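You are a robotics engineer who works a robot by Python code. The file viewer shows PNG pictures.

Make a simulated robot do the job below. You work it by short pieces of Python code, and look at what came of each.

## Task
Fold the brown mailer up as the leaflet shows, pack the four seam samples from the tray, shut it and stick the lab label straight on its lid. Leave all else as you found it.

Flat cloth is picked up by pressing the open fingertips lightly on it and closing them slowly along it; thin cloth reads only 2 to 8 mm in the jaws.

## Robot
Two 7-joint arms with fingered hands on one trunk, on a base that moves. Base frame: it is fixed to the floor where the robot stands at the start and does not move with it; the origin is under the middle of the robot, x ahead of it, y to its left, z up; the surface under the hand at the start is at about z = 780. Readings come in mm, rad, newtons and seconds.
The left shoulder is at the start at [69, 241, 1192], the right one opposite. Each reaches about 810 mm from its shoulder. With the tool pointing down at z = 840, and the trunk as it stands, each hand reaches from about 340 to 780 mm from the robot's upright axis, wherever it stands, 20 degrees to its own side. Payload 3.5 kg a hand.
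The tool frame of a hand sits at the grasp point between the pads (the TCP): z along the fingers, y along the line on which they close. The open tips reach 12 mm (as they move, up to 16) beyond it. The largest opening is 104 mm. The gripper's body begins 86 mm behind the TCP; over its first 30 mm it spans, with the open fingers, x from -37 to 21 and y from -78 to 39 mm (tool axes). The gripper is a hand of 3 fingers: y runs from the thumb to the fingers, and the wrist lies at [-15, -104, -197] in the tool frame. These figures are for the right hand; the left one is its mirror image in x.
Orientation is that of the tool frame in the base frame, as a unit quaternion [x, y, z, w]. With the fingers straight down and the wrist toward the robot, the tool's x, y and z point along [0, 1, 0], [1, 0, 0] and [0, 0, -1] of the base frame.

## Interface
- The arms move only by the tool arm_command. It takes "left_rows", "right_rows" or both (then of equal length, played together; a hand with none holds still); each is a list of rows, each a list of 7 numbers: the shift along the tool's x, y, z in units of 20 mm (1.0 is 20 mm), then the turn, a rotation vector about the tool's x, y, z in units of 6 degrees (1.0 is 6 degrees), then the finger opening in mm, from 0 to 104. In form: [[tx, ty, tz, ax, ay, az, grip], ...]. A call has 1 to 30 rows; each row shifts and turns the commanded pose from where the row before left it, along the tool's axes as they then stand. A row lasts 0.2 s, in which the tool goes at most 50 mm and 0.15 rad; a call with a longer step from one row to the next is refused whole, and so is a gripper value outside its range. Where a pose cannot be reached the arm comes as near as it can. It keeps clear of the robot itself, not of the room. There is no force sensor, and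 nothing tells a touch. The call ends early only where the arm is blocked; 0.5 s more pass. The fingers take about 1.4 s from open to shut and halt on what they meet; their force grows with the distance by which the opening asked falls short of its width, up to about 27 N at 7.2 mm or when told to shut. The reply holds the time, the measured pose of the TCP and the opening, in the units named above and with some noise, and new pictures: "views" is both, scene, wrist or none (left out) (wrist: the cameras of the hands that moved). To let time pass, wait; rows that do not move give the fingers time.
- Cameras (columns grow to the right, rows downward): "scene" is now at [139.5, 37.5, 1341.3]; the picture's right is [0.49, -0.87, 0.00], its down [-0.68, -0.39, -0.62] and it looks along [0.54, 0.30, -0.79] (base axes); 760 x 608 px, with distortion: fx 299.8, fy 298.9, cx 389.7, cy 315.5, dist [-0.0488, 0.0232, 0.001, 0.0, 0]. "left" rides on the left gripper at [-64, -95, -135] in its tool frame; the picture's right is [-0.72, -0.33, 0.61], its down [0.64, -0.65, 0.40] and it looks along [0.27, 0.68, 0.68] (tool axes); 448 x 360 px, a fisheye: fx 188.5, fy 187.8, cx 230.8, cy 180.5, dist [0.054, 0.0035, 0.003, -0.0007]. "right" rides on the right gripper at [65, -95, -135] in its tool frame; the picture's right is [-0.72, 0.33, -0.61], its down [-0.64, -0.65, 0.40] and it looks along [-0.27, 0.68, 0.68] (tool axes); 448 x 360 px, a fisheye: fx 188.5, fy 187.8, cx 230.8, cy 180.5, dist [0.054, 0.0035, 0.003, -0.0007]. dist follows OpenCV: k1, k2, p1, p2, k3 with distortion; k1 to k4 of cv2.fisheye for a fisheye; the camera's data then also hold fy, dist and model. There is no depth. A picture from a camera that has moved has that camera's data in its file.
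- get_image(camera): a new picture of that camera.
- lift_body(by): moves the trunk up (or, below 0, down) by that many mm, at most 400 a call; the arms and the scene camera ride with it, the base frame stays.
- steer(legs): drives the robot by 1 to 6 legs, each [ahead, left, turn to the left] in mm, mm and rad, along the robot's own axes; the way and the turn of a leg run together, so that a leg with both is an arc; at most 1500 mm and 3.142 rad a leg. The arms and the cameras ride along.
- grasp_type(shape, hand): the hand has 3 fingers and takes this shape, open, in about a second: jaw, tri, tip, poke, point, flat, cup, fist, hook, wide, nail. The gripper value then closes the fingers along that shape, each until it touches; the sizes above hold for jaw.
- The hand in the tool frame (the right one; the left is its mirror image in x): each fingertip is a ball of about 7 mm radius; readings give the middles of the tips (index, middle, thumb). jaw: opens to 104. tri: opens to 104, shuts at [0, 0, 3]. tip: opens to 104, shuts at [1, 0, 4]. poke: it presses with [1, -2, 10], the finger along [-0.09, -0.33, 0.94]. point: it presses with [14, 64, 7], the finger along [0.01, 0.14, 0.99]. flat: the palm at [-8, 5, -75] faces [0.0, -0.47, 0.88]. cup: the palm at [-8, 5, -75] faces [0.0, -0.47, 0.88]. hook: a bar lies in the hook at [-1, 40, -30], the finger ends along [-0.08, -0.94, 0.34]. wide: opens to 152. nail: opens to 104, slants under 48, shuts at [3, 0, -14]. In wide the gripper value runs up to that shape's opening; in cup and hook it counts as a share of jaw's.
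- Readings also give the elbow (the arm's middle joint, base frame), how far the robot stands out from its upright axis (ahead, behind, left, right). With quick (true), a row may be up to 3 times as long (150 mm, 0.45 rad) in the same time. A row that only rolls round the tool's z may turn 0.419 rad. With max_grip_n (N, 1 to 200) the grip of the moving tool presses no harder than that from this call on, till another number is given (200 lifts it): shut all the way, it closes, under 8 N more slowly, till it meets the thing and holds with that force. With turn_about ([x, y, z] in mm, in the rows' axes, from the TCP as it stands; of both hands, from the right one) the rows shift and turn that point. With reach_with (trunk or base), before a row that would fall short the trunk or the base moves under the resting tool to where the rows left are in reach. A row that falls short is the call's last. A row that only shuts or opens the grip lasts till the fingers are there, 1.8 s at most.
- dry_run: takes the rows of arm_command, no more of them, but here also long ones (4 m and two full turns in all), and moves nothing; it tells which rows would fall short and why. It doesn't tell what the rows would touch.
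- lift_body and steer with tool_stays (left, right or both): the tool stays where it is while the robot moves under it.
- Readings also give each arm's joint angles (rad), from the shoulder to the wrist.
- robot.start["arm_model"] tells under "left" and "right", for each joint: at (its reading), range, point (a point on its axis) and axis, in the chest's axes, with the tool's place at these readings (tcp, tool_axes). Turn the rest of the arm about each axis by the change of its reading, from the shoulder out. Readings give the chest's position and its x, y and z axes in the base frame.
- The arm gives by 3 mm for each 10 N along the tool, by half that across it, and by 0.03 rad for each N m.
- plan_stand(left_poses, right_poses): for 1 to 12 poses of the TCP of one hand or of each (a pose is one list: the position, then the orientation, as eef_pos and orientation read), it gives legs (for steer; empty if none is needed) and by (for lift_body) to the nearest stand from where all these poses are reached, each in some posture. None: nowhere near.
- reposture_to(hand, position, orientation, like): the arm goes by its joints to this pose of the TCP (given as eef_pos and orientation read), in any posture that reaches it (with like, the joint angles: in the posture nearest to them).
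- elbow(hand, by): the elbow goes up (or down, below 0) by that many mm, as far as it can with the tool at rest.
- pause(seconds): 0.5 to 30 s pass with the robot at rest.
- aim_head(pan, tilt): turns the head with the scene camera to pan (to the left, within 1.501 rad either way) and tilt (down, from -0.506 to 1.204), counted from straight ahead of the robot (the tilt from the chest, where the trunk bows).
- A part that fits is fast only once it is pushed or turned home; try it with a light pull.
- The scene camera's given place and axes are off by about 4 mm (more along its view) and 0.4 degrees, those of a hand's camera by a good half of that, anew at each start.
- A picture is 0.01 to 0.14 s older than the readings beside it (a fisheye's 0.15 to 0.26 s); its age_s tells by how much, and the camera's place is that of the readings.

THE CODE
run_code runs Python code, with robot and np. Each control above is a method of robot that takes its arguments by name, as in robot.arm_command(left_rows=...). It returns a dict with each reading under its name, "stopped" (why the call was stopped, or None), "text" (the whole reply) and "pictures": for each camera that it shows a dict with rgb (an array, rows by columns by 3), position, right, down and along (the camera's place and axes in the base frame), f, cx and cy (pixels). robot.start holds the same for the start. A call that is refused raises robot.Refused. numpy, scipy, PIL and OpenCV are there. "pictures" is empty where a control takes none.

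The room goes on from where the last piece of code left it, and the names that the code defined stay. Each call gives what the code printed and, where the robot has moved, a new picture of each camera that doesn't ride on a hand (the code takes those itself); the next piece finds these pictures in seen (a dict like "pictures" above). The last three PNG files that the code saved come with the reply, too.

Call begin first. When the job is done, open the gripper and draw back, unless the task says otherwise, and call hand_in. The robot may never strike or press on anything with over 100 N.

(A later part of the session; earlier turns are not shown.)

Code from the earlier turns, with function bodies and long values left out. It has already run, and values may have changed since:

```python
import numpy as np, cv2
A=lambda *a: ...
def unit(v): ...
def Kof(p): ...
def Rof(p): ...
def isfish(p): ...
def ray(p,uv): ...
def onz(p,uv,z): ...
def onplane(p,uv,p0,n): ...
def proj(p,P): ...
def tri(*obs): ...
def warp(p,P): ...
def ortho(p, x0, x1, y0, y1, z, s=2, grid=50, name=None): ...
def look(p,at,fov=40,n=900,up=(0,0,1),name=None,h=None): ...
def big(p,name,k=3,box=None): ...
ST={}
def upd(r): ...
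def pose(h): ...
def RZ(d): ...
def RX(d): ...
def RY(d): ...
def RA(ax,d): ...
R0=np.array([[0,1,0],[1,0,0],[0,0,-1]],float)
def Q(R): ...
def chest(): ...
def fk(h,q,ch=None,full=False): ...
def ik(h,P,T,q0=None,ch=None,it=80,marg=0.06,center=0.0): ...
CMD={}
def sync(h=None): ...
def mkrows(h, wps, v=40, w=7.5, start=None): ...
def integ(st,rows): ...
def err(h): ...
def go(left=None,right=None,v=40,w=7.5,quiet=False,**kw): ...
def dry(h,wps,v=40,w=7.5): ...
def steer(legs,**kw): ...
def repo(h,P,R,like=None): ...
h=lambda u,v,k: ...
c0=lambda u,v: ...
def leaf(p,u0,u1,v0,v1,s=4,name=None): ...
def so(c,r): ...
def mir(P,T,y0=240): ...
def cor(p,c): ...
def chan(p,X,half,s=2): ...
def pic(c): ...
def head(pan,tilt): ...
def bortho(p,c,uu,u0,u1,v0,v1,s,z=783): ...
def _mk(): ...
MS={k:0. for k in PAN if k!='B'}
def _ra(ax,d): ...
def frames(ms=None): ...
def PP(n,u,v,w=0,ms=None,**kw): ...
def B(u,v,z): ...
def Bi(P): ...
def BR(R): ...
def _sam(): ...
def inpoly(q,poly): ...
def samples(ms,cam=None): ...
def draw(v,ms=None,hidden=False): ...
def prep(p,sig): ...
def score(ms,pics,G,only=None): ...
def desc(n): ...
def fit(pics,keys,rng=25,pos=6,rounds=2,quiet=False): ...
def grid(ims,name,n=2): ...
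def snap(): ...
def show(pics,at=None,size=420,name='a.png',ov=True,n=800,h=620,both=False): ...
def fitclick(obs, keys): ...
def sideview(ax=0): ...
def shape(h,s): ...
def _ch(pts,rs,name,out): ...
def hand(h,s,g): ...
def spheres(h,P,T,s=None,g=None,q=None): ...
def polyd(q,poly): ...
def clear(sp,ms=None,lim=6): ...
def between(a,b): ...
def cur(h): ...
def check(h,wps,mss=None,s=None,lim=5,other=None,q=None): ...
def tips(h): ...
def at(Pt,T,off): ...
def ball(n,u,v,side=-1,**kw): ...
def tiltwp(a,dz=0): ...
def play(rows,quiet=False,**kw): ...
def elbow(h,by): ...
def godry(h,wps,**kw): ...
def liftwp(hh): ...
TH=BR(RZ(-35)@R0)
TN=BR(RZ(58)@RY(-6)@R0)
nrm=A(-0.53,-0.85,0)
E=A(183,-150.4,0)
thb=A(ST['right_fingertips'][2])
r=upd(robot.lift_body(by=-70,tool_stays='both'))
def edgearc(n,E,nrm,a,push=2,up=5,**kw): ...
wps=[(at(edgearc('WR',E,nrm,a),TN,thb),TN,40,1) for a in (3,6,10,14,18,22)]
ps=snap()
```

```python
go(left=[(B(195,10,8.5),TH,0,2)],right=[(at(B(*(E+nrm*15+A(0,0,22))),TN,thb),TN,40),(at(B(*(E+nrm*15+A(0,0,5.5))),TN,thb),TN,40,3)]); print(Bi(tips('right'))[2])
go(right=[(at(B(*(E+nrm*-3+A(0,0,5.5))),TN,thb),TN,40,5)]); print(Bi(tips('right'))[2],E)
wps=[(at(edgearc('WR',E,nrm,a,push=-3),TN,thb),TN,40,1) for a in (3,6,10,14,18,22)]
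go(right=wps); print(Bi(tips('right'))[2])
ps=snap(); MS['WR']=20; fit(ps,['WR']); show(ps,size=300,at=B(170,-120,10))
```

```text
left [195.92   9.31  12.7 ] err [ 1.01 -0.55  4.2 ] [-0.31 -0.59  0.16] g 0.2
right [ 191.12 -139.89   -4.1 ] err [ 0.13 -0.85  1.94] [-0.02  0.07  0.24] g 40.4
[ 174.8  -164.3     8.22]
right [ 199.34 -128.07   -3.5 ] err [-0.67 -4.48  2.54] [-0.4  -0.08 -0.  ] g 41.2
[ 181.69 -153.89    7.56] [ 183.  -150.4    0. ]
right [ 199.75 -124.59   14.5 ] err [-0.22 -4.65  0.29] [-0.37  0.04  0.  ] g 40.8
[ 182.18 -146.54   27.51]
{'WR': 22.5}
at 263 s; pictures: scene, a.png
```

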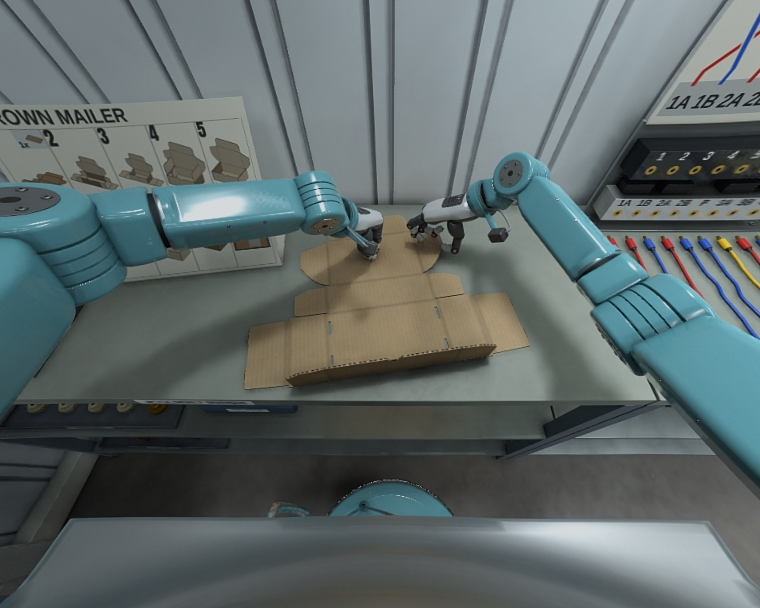

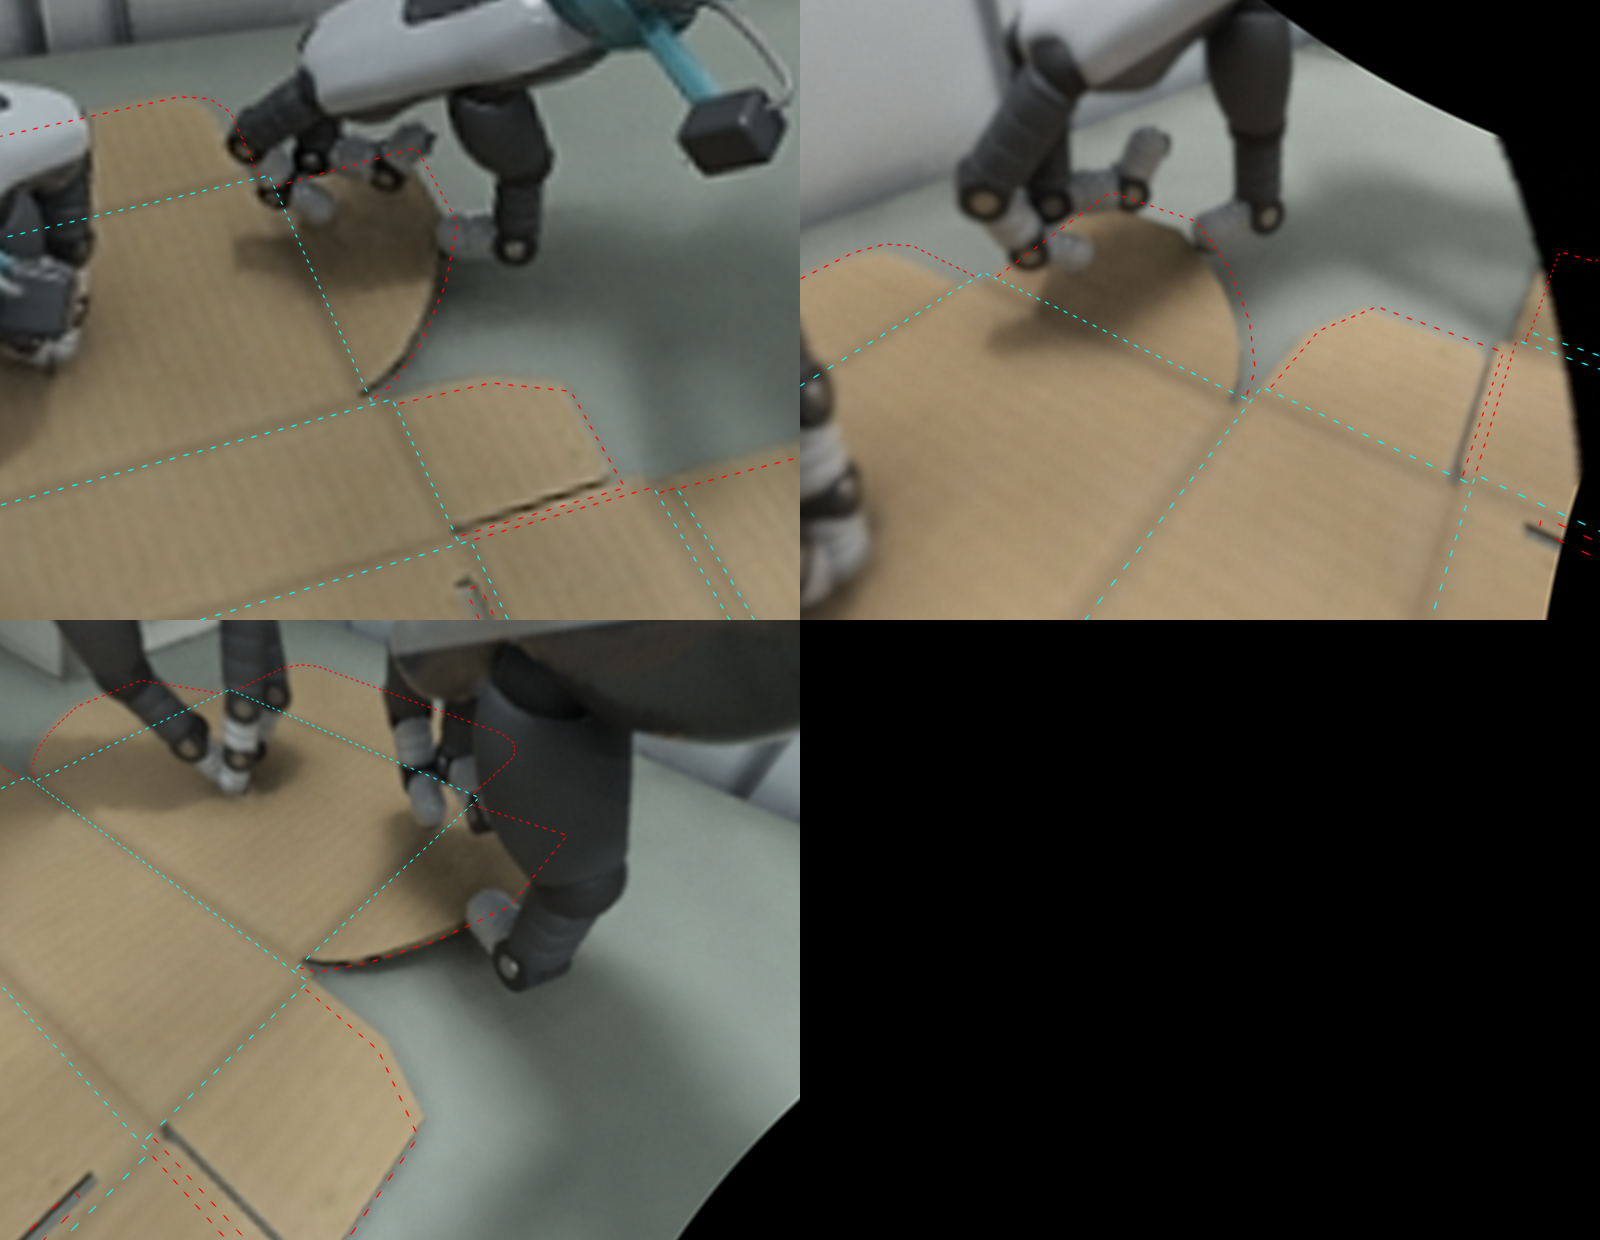

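```python
fit(ps,['y','x','yaw','WR'],rng=6,pos=4)
def edgearc2(n,E,nrm,a,pre,**kw):
    R,t=frames({**MS,**kw,n:a})[n]; R0_=frames({**MS,**kw,n:0})[n][0]
    return R@(E-nrm*pre)+t+R0_@nrm*4.5+A(0,0,5.5)
print(Bi(edgearc2('WR',E,nrm,22,6)),Bi(CMD['right'][0]+TN@thb))
wps=[(at(edgearc2('WR',E,nrm,a,pre),TN,thb),TN,40,1) for a,pre in zip(range(26,67,4),np.linspace(5.5,4,11))]
godry('right',wps); print(Bi(tips('right'))[2])
ps=snap(); MS['WR']=62; fit(ps,['WR'])
P,T=CMD['right']; go(right=[(P+BR(np.eye(3))@A(-3,-8,14),T),(P+A(-20,-50,50),T)])
ps2=snap(); MS['WR']=33; fit(ps2,['WR','x','y','yaw'],pos=3); show([ps[1]]+ps2,size=300,at=B(170,-120,10))
```

```text
{'y': 243.1, 'x': 566.0, 'yaw': 9.4, 'WR': 15.0}
[ 183.8  -145.61   25.29] [ 179.21 -149.51   25.75]
right [199.03 -98.71  42.1 ] err [ 0.04 -1.39  0.76] [-0.04 -0.04  0.12] g 40.4
[ 181.36 -122.45   54.29]
{'WR': 28.2}
right [ 171.49 -143.71   91.5 ] err [ 0.24 -0.29  0.16] [-0.04 -0.04  0.12] g 40.4
{'WR': 1.8, 'x': 565.5, 'y': 242.4, 'yaw': 9.6}
at 268 s; pictures: scene, a.png
```

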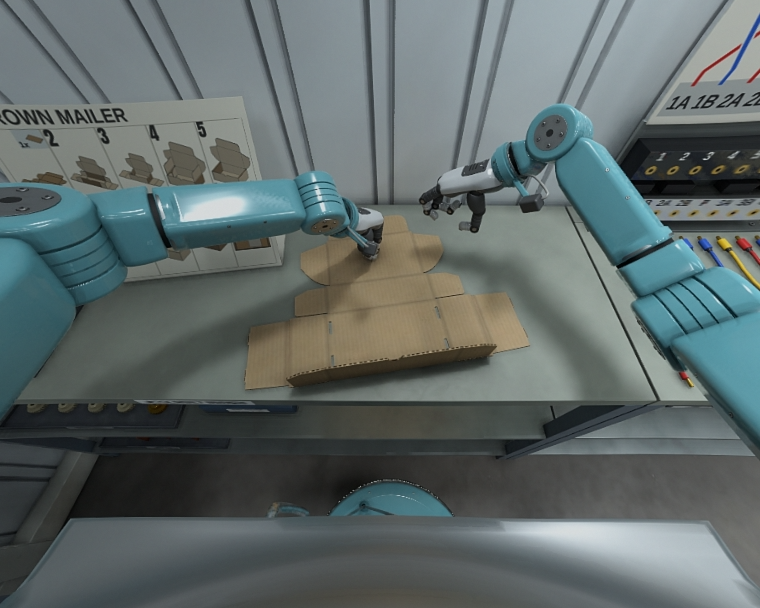

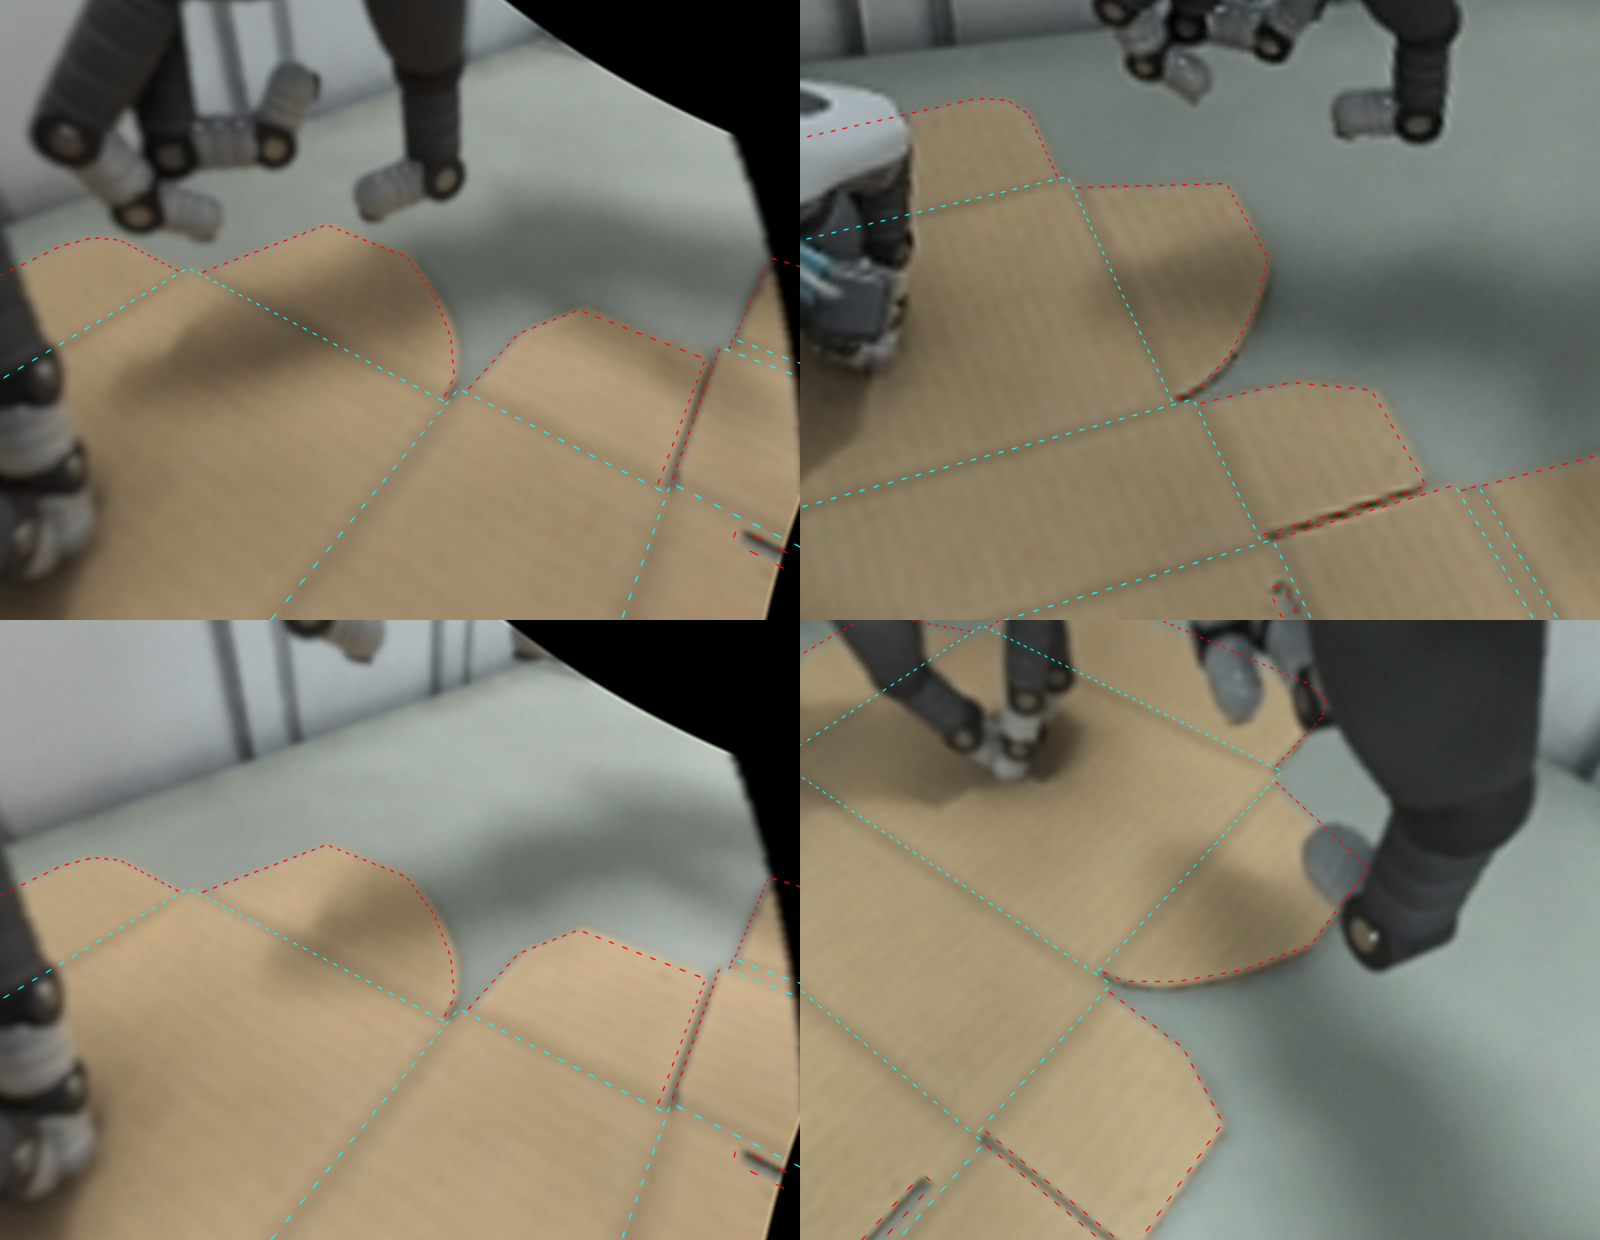

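```python
MS['WR']=2
go(left=[(CMD['left'][0]+A(0,0,100),None,30)],right=[(CMD['right'][0]+A(-60,-60,40),None)])
shape('right','point')
Pp=PP('F',-110,50)
for pit in(0,5,10,15):
    TP=BR(RY(pit)@R0)
    print(pit,dry('left',[(Pp+A(0,0,90),TP,40),(Pp,TP,40)]).split('\n')[0])
```

```text
left [194.54   5.39 106.4 ] err [ 1.41  1.15 -2.1 ] [ 0.06 -0.1   0.22] g 26.2
right [ 103.14 -192.67  132.8 ] err [ 0.74 -0.09  1.46] [-0.06 -0.15  0.11] g 40.4
right point 0.1 [[13.8, 64.0, -1.3], [-10.3, -7.5, -52.1], [18.7, 34.5, -28.0]]
0 left hand would fall short: row 10 (row 10: the arm would meet the robot's body; short by 30.0 mm and 0.0 rad; the last pose is in reach with the trunk moved by 50.0 mm; with reach_with the robot looks for a place from which the rows are in reach)
5 every row is in reach
10 every row is in reach
15 every row is in reach
at 270 s; pictures: scene
```

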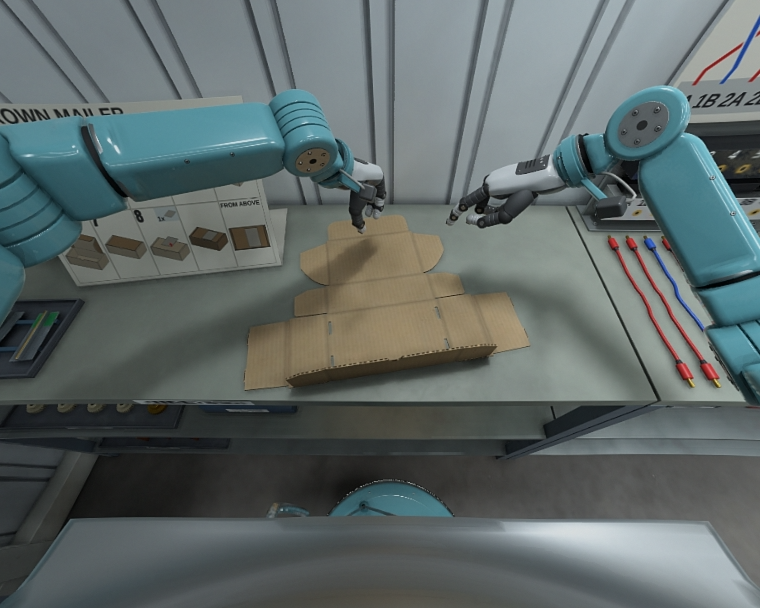

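```python
TP=BR(RY(6)@R0); Pp=PP('F',-112,32)
wl=[(Pp+A(0,0,90),TP,36),(Pp,TP,36)]; check('left',wl); godry('left',wl); go(left=(None,None,0))
P,T=CMD['left']; loc=Bi(P); Tl=RZ(-MS['yaw'])@T
MS.update(x=578,y=228,yaw=-4)
godry('left',[(P+A(0,0,3),T,0),(B(*loc)+A(0,0,3),BR(Tl),0,10),(B(*loc),BR(Tl),0)])
ps=snap(); fit(ps,['y','yaw','x','F'],rng=12,pos=10); fit(ps,['y','yaw','x','F'],rng=4,pos=3); show(ps,size=560)
```

```text
0  {} (206.0, 'index', 'index')
1  {} (204.9, 'palm', 'itip')
left [-72.89  31.21  43.7 ] err [-1.17 -1.   -2.77] [ 0.25 -0.04 -0.32] g 36.3
left [-72.57  31.26  43.7 ] err [-0.87 -0.9  -2.77] [ 0.25 -0.04 -0.24] g 0.0
left [-72.36  34.24  47.1 ] err [-0.64  2.29  0.63] [ 0.04  0.25 -0.14] g 0.0
{'y': 235.9, 'yaw': -0.9, 'x': 572.5, 'F': 91.9}
{'y': 234.8, 'yaw': -0.2, 'x': 571.0, 'F': 92.3}
at 278 s; pictures: scene, a.png
```

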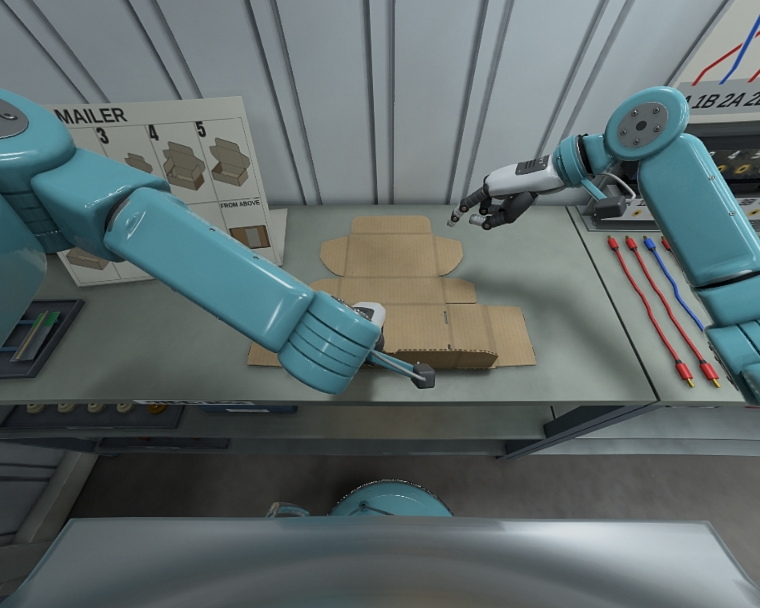

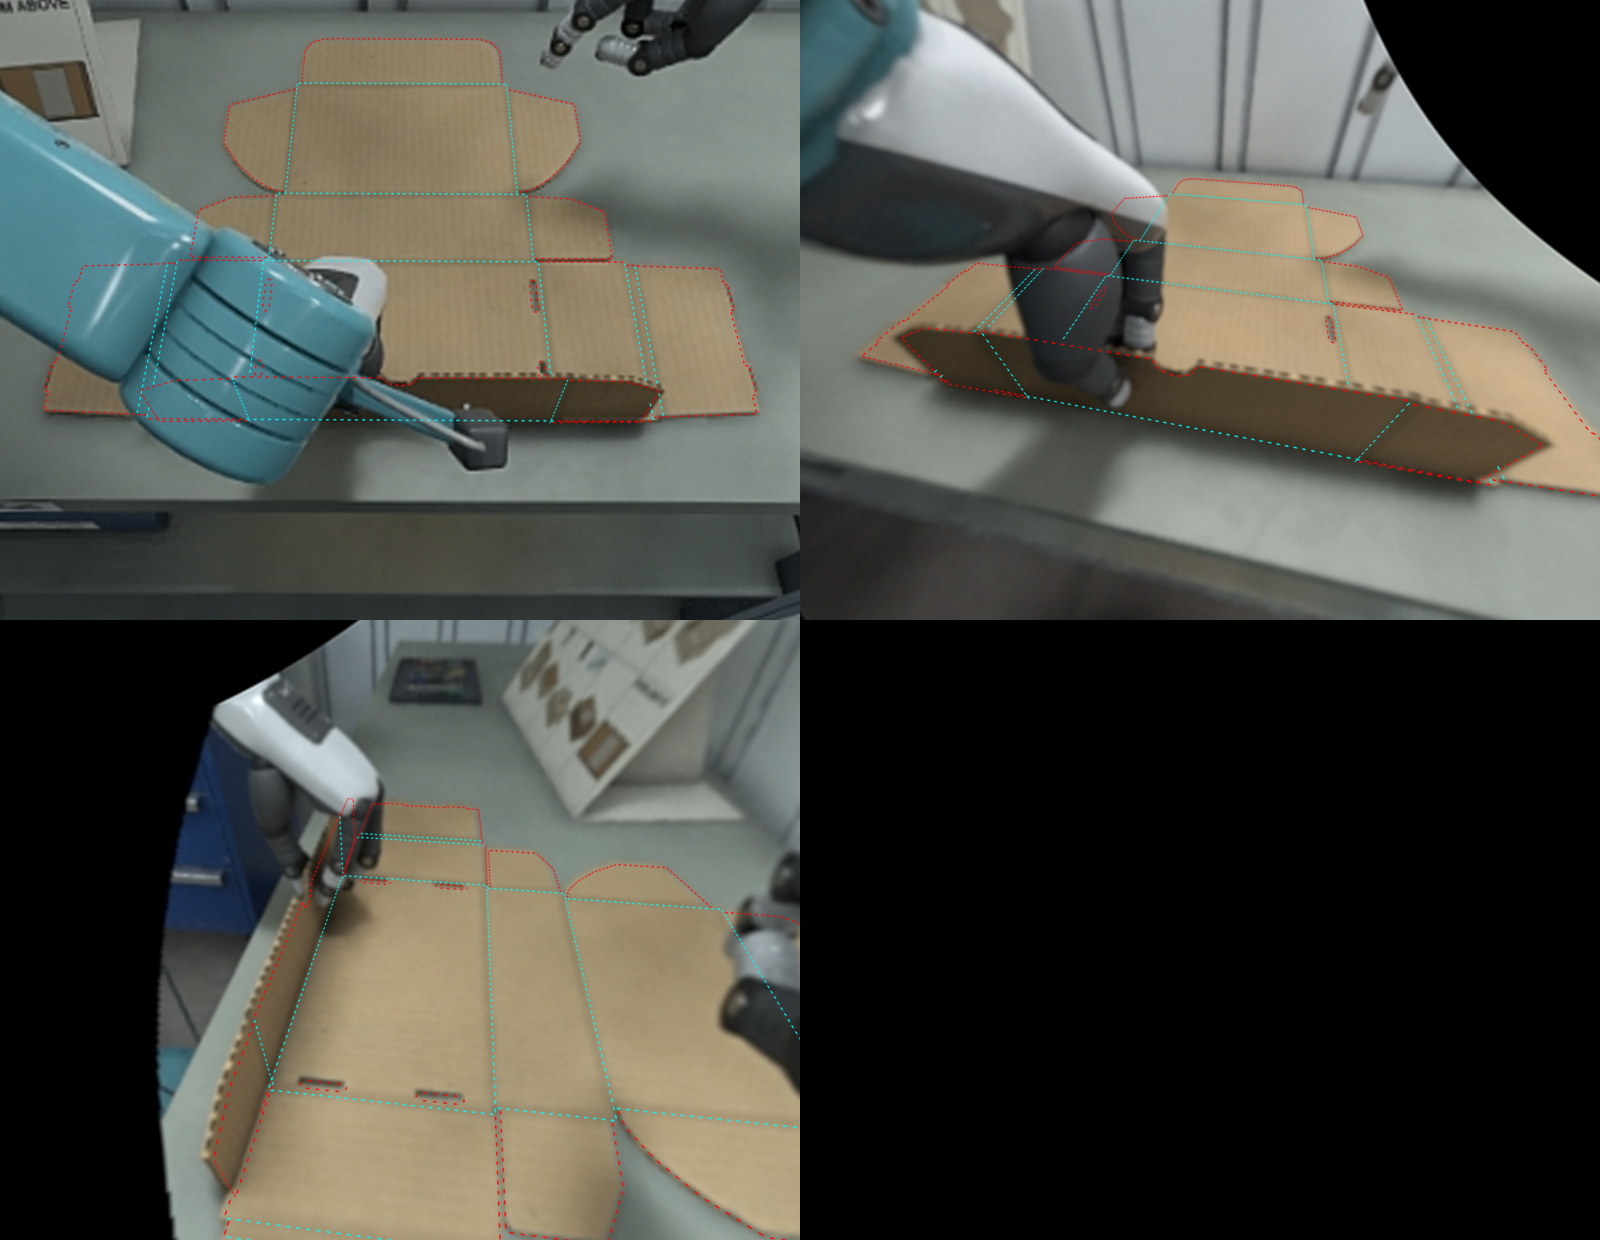

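```python
def msk(a):
    c=B(67-67*np.cos(np.radians(a)),0,0); return dict(x=c[0],y=c[1],z=67*np.sin(np.radians(a)),pitch=a,K=a)
PT=A(14,64.5,-1)
TPn=BR(RY(8)@RZ(90)@R0)
pinP=at(B(80,-70,8),TPn,PT)
wr=[(pinP+A(0,0,70),TPn,104),(pinP+A(0,0,9),TPn,104)]
qr=check('right',wr,lim=10); print(qr, dry('right',wr).split('\n')[0])
P0L,T0L=CMD['left']; piv=B(67,0,1.7)
def lw(a,f=0.85):
    R=BR(RY(a))@RZ(-MS['yaw']); return (piv+R@(P0L-piv),BR(RY(a*f))@RZ(-MS['yaw'])@T0L,0)
spR=spheres('right',pinP,TPn,q=qr)
for a in (20,40,50,60,65): print(a,clear(spR,{**MS,**msk(a)},12))
print(check('left',[lw(a) for a in (20,40,50,60)],[msk(a) for a in (20,40,50,60)],other=spR))
print(dry('left',[lw(a) for a in (20,40,50,60)]))
```

```text
0  {} (129.1, 'index', 'index')
1  {'itip-K': 5.5, 'itip-table': 8.7} (147.5, 'index', 'middle')
[ 1.08  0.46 -0.78  1.28  1.47 -1.51 -0.98] every row is in reach
20 {'itip-B': 5.1, 'itip-K': -3.5, 'index-K': 7.2, 'itip-table': -0.3, 'index-table': 10.4}
40 {'itip-B': 5.1, 'itip-K': -3.5, 'index-K': 7.2, 'itip-table': -0.3, 'index-table': 10.4}
50 {'itip-B': 5.1, 'itip-K': -3.5, 'index-K': 7.2, 'itip-table': -0.3, 'index-table': 10.4}
60 {'itip-B': 5.1, 'index-B': 11.6, 'itip-K': -3.5, 'index-K': 7.2, 'itip-table': -0.3, 'index-table': 10.4}
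65 {'itip-B': 5.1, 'index-B': 10.9, 'itip-K': -3.5, 'index-K': 7.2, 'itip-table': -0.3, 'index-table': 10.4}
0  {'itip-F': -0.4, 'mtip-F': 0.8, 'thumb-F': 1.4, 'ttip-F': -4.7, 'index-F': 3.6} (138.1, 'index', 'index')
1  {'itip-F': -0.2, 'mtip-F': 0.9, 'thumb-F': 2.3, 'ttip-F': -4.8, 'index-F': 3.1} (126.6, 'index', 'palm')
2  {'itip-F': -0.1, 'mtip-F': 1.0, 'thumb-F': 2.7, 'ttip-F': -4.9, 'index-F': 2.9} (122.6, 'index', 'palm')
3  {'itip-F': 0.0, 'mtip-F': 1.0, 'thumb-F': 3.1, 'ttip-F': -5.0, 'index-F': 2.6} (119.7, 'index', 'index')
[ 1.83  0.12 -1.73  1.03  1.99 -1.66  0.85]
every row is in reach
left fingertips at the last pose, as now bent (base frame): [[610.0, 259.0, 912.0], [611.0, 276.0, 911.0], [605.0, 266.0, 922.0]]
at 278 s; pictures: scene
```

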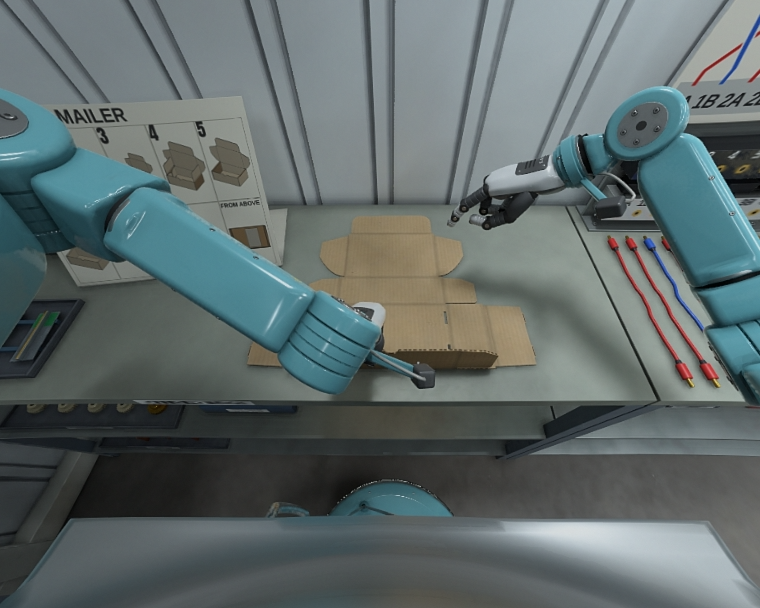

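```python
go(right=wr); go(right=(pinP+A(0,0,-1),TPn,104,3)); print(Bi(tips('right'))[0])
FLAT=dict(MS)
go(left=[lw(a)+(1,) for a in range(3,31,3)])
print(Bi(tips('right'))[0],err('right'))
ps=snap(); MS.update(msk(30)); show(ps,size=500,at=B(60,0,40))
```

```text
right [  93.85 -136.07   14.6 ] err [ 0.12 -1.57  0.54] [-0.24 -0.09  0.13] g 95.9
right [  94.74 -134.87    6.1 ] err [ 1.02 -0.37  2.04] [ 0.11 -0.2   0.22] g 0.0
[ 80.08 -72.03   7.8 ]
left [-23.53  31.46 106.3 ] err [-0.95  1.65  1.19] [ 0.18  0.1  -0.  ] g 0.0
[ 81.   -71.51   9.36] (array([1.22, 0.33, 3.34]), array([ 0.68, -0.09,  0.07]))
at 284 s; pictures: scene, a.png
```

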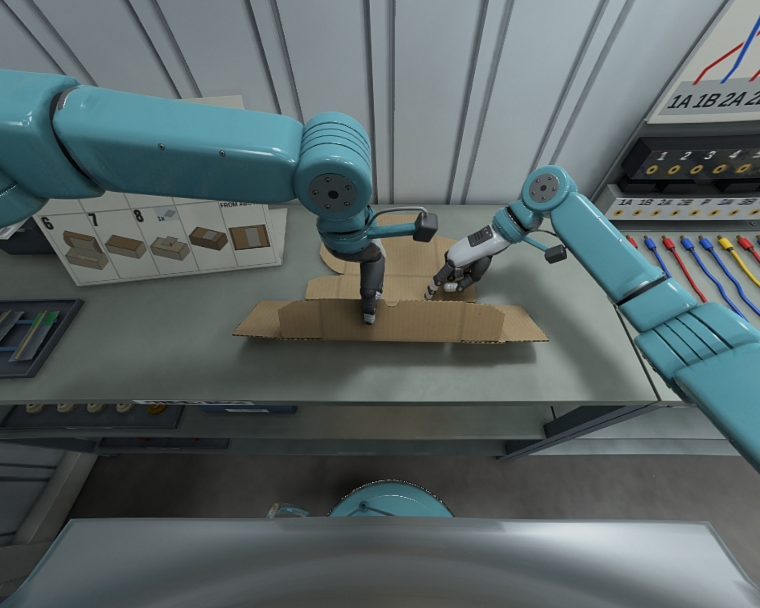

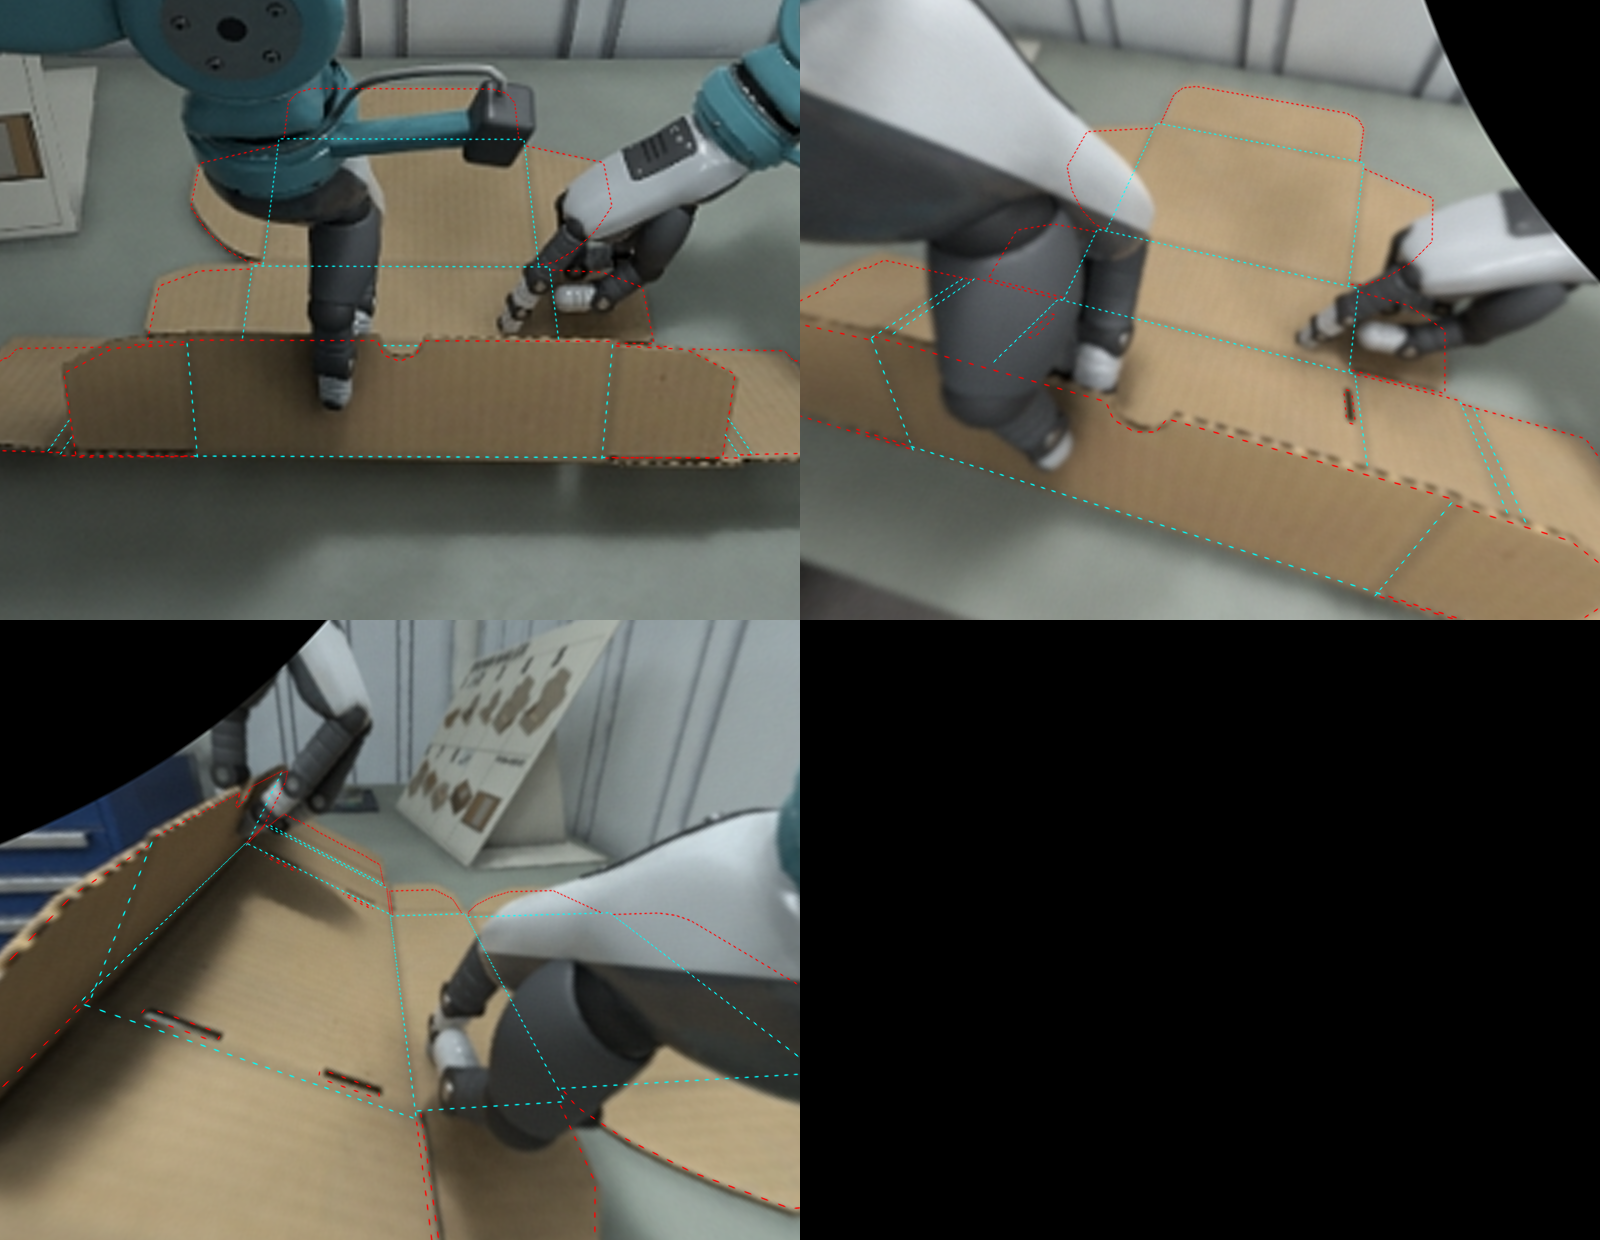

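```python
MS.update(FLAT)
AS=(50,60,70,75,80)
for a in AS: print(a,clear(cur('right'),{**MS,**msk(a)},12))
print(check('left',[lw(a) for a in AS],[msk(a) for a in AS],lim=-5))
godry('left',[lw(a)+(1,) for a in range(33,76,3)])
print(Bi(tips('right'))[0],err('right'))
ps=snap(); MS.update(msk(75)); show(ps,size=500,at=B(60,0,40)); MS.update(FLAT)
```

```text
50 {'itip-B': 7.5, 'itip-K': -0.4, 'index-K': 10.3, 'itip-table': 2.8}
60 {'itip-B': 7.5, 'itip-K': -0.4, 'index-K': 10.3, 'itip-table': 2.8}
70 {'itip-B': 7.2, 'itip-K': -0.4, 'index-K': 10.3, 'itip-table': 2.8}
75 {'ttip-B': 10.5, 'itip-B': 6.9, 'index-B': 11.0, 'itip-K': -0.4, 'index-K': 10.3, 'ttip-SR': 11.7, 'cam-IR': 8.0, 'itip-table': 2.8}
80 {'ttip-B': 7.7, 'itip-B': 6.4, 'index-B': 9.6, 'itip-K': -0.4, 'index-K': 10.3, 'palm-FR': 3.0, 'ttip-SR': 9.1, 'cam-IR': 2.5, 'itip-table': 2.8}
0  {} (122.1, 'index', 'index')
1  {'ttip-F': -5.0} (118.6, 'index', 'index')
2  {'ttip-F': -5.1} (116.7, 'index', 'index')
3 IK!9/5 {'ttip-F': -5.2} (116.1, 'index', 'index')
4 IK!21/8 {'ttip-F': -5.2} (115.7, 'index', 'index')
[ 1.75 -0.12 -1.76  0.39  2.11 -1.89  0.53]
left hand would fall short: row 14, 15 (row 14: the arm is stretched; short by 4.0 mm and 0.017 rad; the last pose is in reach with the trunk moved by -100.0 mm; with reach_with the robot looks for a place from which the rows are in reach)
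left fingertips at the last pose, as now bent (base frame): [[645.0, 259.0, 913.0], [645.0, 275.0, 913.0], [643.0, 265.0, 925.0]]
Traceback (most recent call last):
  File "code53", line 6, in <module>
    godry('left',[lw(a)+(1,) for a in range(33,76,3)])
    ~~~~~^^^^^^^^^^^^^^^^^^^^^^^^^^^^^^^^^^^^^^^^^^^^^
RuntimeError: dry
at 284 s; pictures: scene
```

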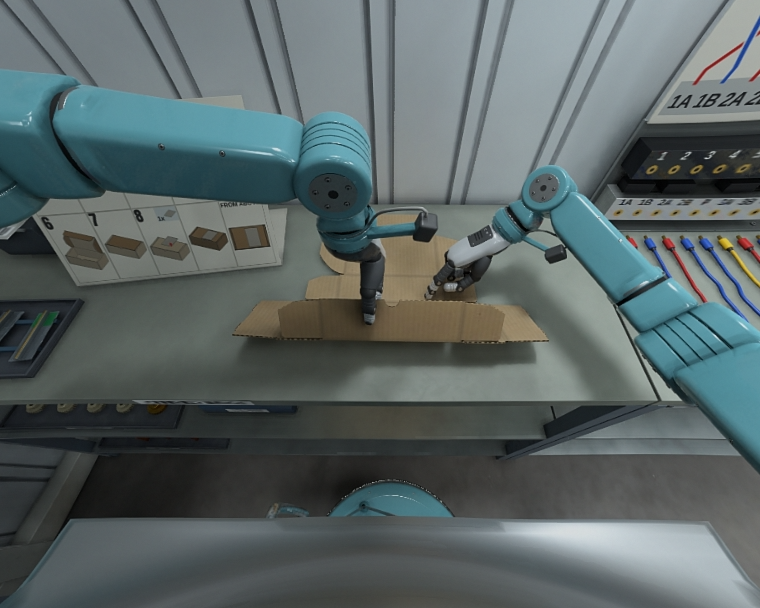

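```python
godry('left',[lw(a,0.85-0.05*(a-30)/39)+(1,) for a in range(33,70,3)])
print(Bi(tips('right'))[0],err('right'))
ps=snap(); MS.update(msk(70)); show(ps,size=500,at=B(60,0,40),name='b.png'); MS.update(FLAT)
godry('left',[lw(a,0.82)+(1,) for a in range(65,39,-5)])
P,T=CMD['right']; go(right=[(P+A(0,-10,25),T),(P+A(0,-140,80),T)])
godry('left',[lw(a,0.85)+(1,) for a in range(35,-1,-5)])
go(left=(None,None,30)); go(left=(P0L+A(0,0,90),T0L,30))
ps=snap(); MS.update(K=38,F=85); fit(ps,['y','yaw','x','K','D','F'],rng=12,pos=8); show(ps,size=560,at=B(60,0,40))
```

```text
left [ 60.58  31.19 137.9 ] err [-1.89  1.39 -0.53] [0.1  0.12 0.01] g 0.0
[ 82.37 -71.75   9.11] (array([1.92, 0.93, 2.34]), array([ 0.43, -0.21, -0.14]))
left [ -3.12  30.44 120.  ] err [0.14 0.62 0.91] [-0.28 -0.29 -0.25] g 0.0
right [  93.71 -275.38   84.6 ] err [-0.58 -0.87  0.54] [-0.11 -0.09  0.35] g 95.8
left [-62.32  30.4   47.4 ] err [-0.04  0.59  0.93] [-0.21 -0.15  0.03] g 0.0
left [-62.32  30.5   47.3 ] err [-0.04  0.69  0.83] [-0.36  0.02  0.2 ] g 31.3
left [-63.72  30.99 135.1 ] err [-1.44  1.19 -1.37] [-0.28 -0.07  0.2 ] g 31.5
{'y': 231.7, 'yaw': -1.7, 'x': 569.8, 'K': 32.0, 'D': 1.2, 'F': 85.0}
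at 295 s; pictures: scene, b.png, a.png
```

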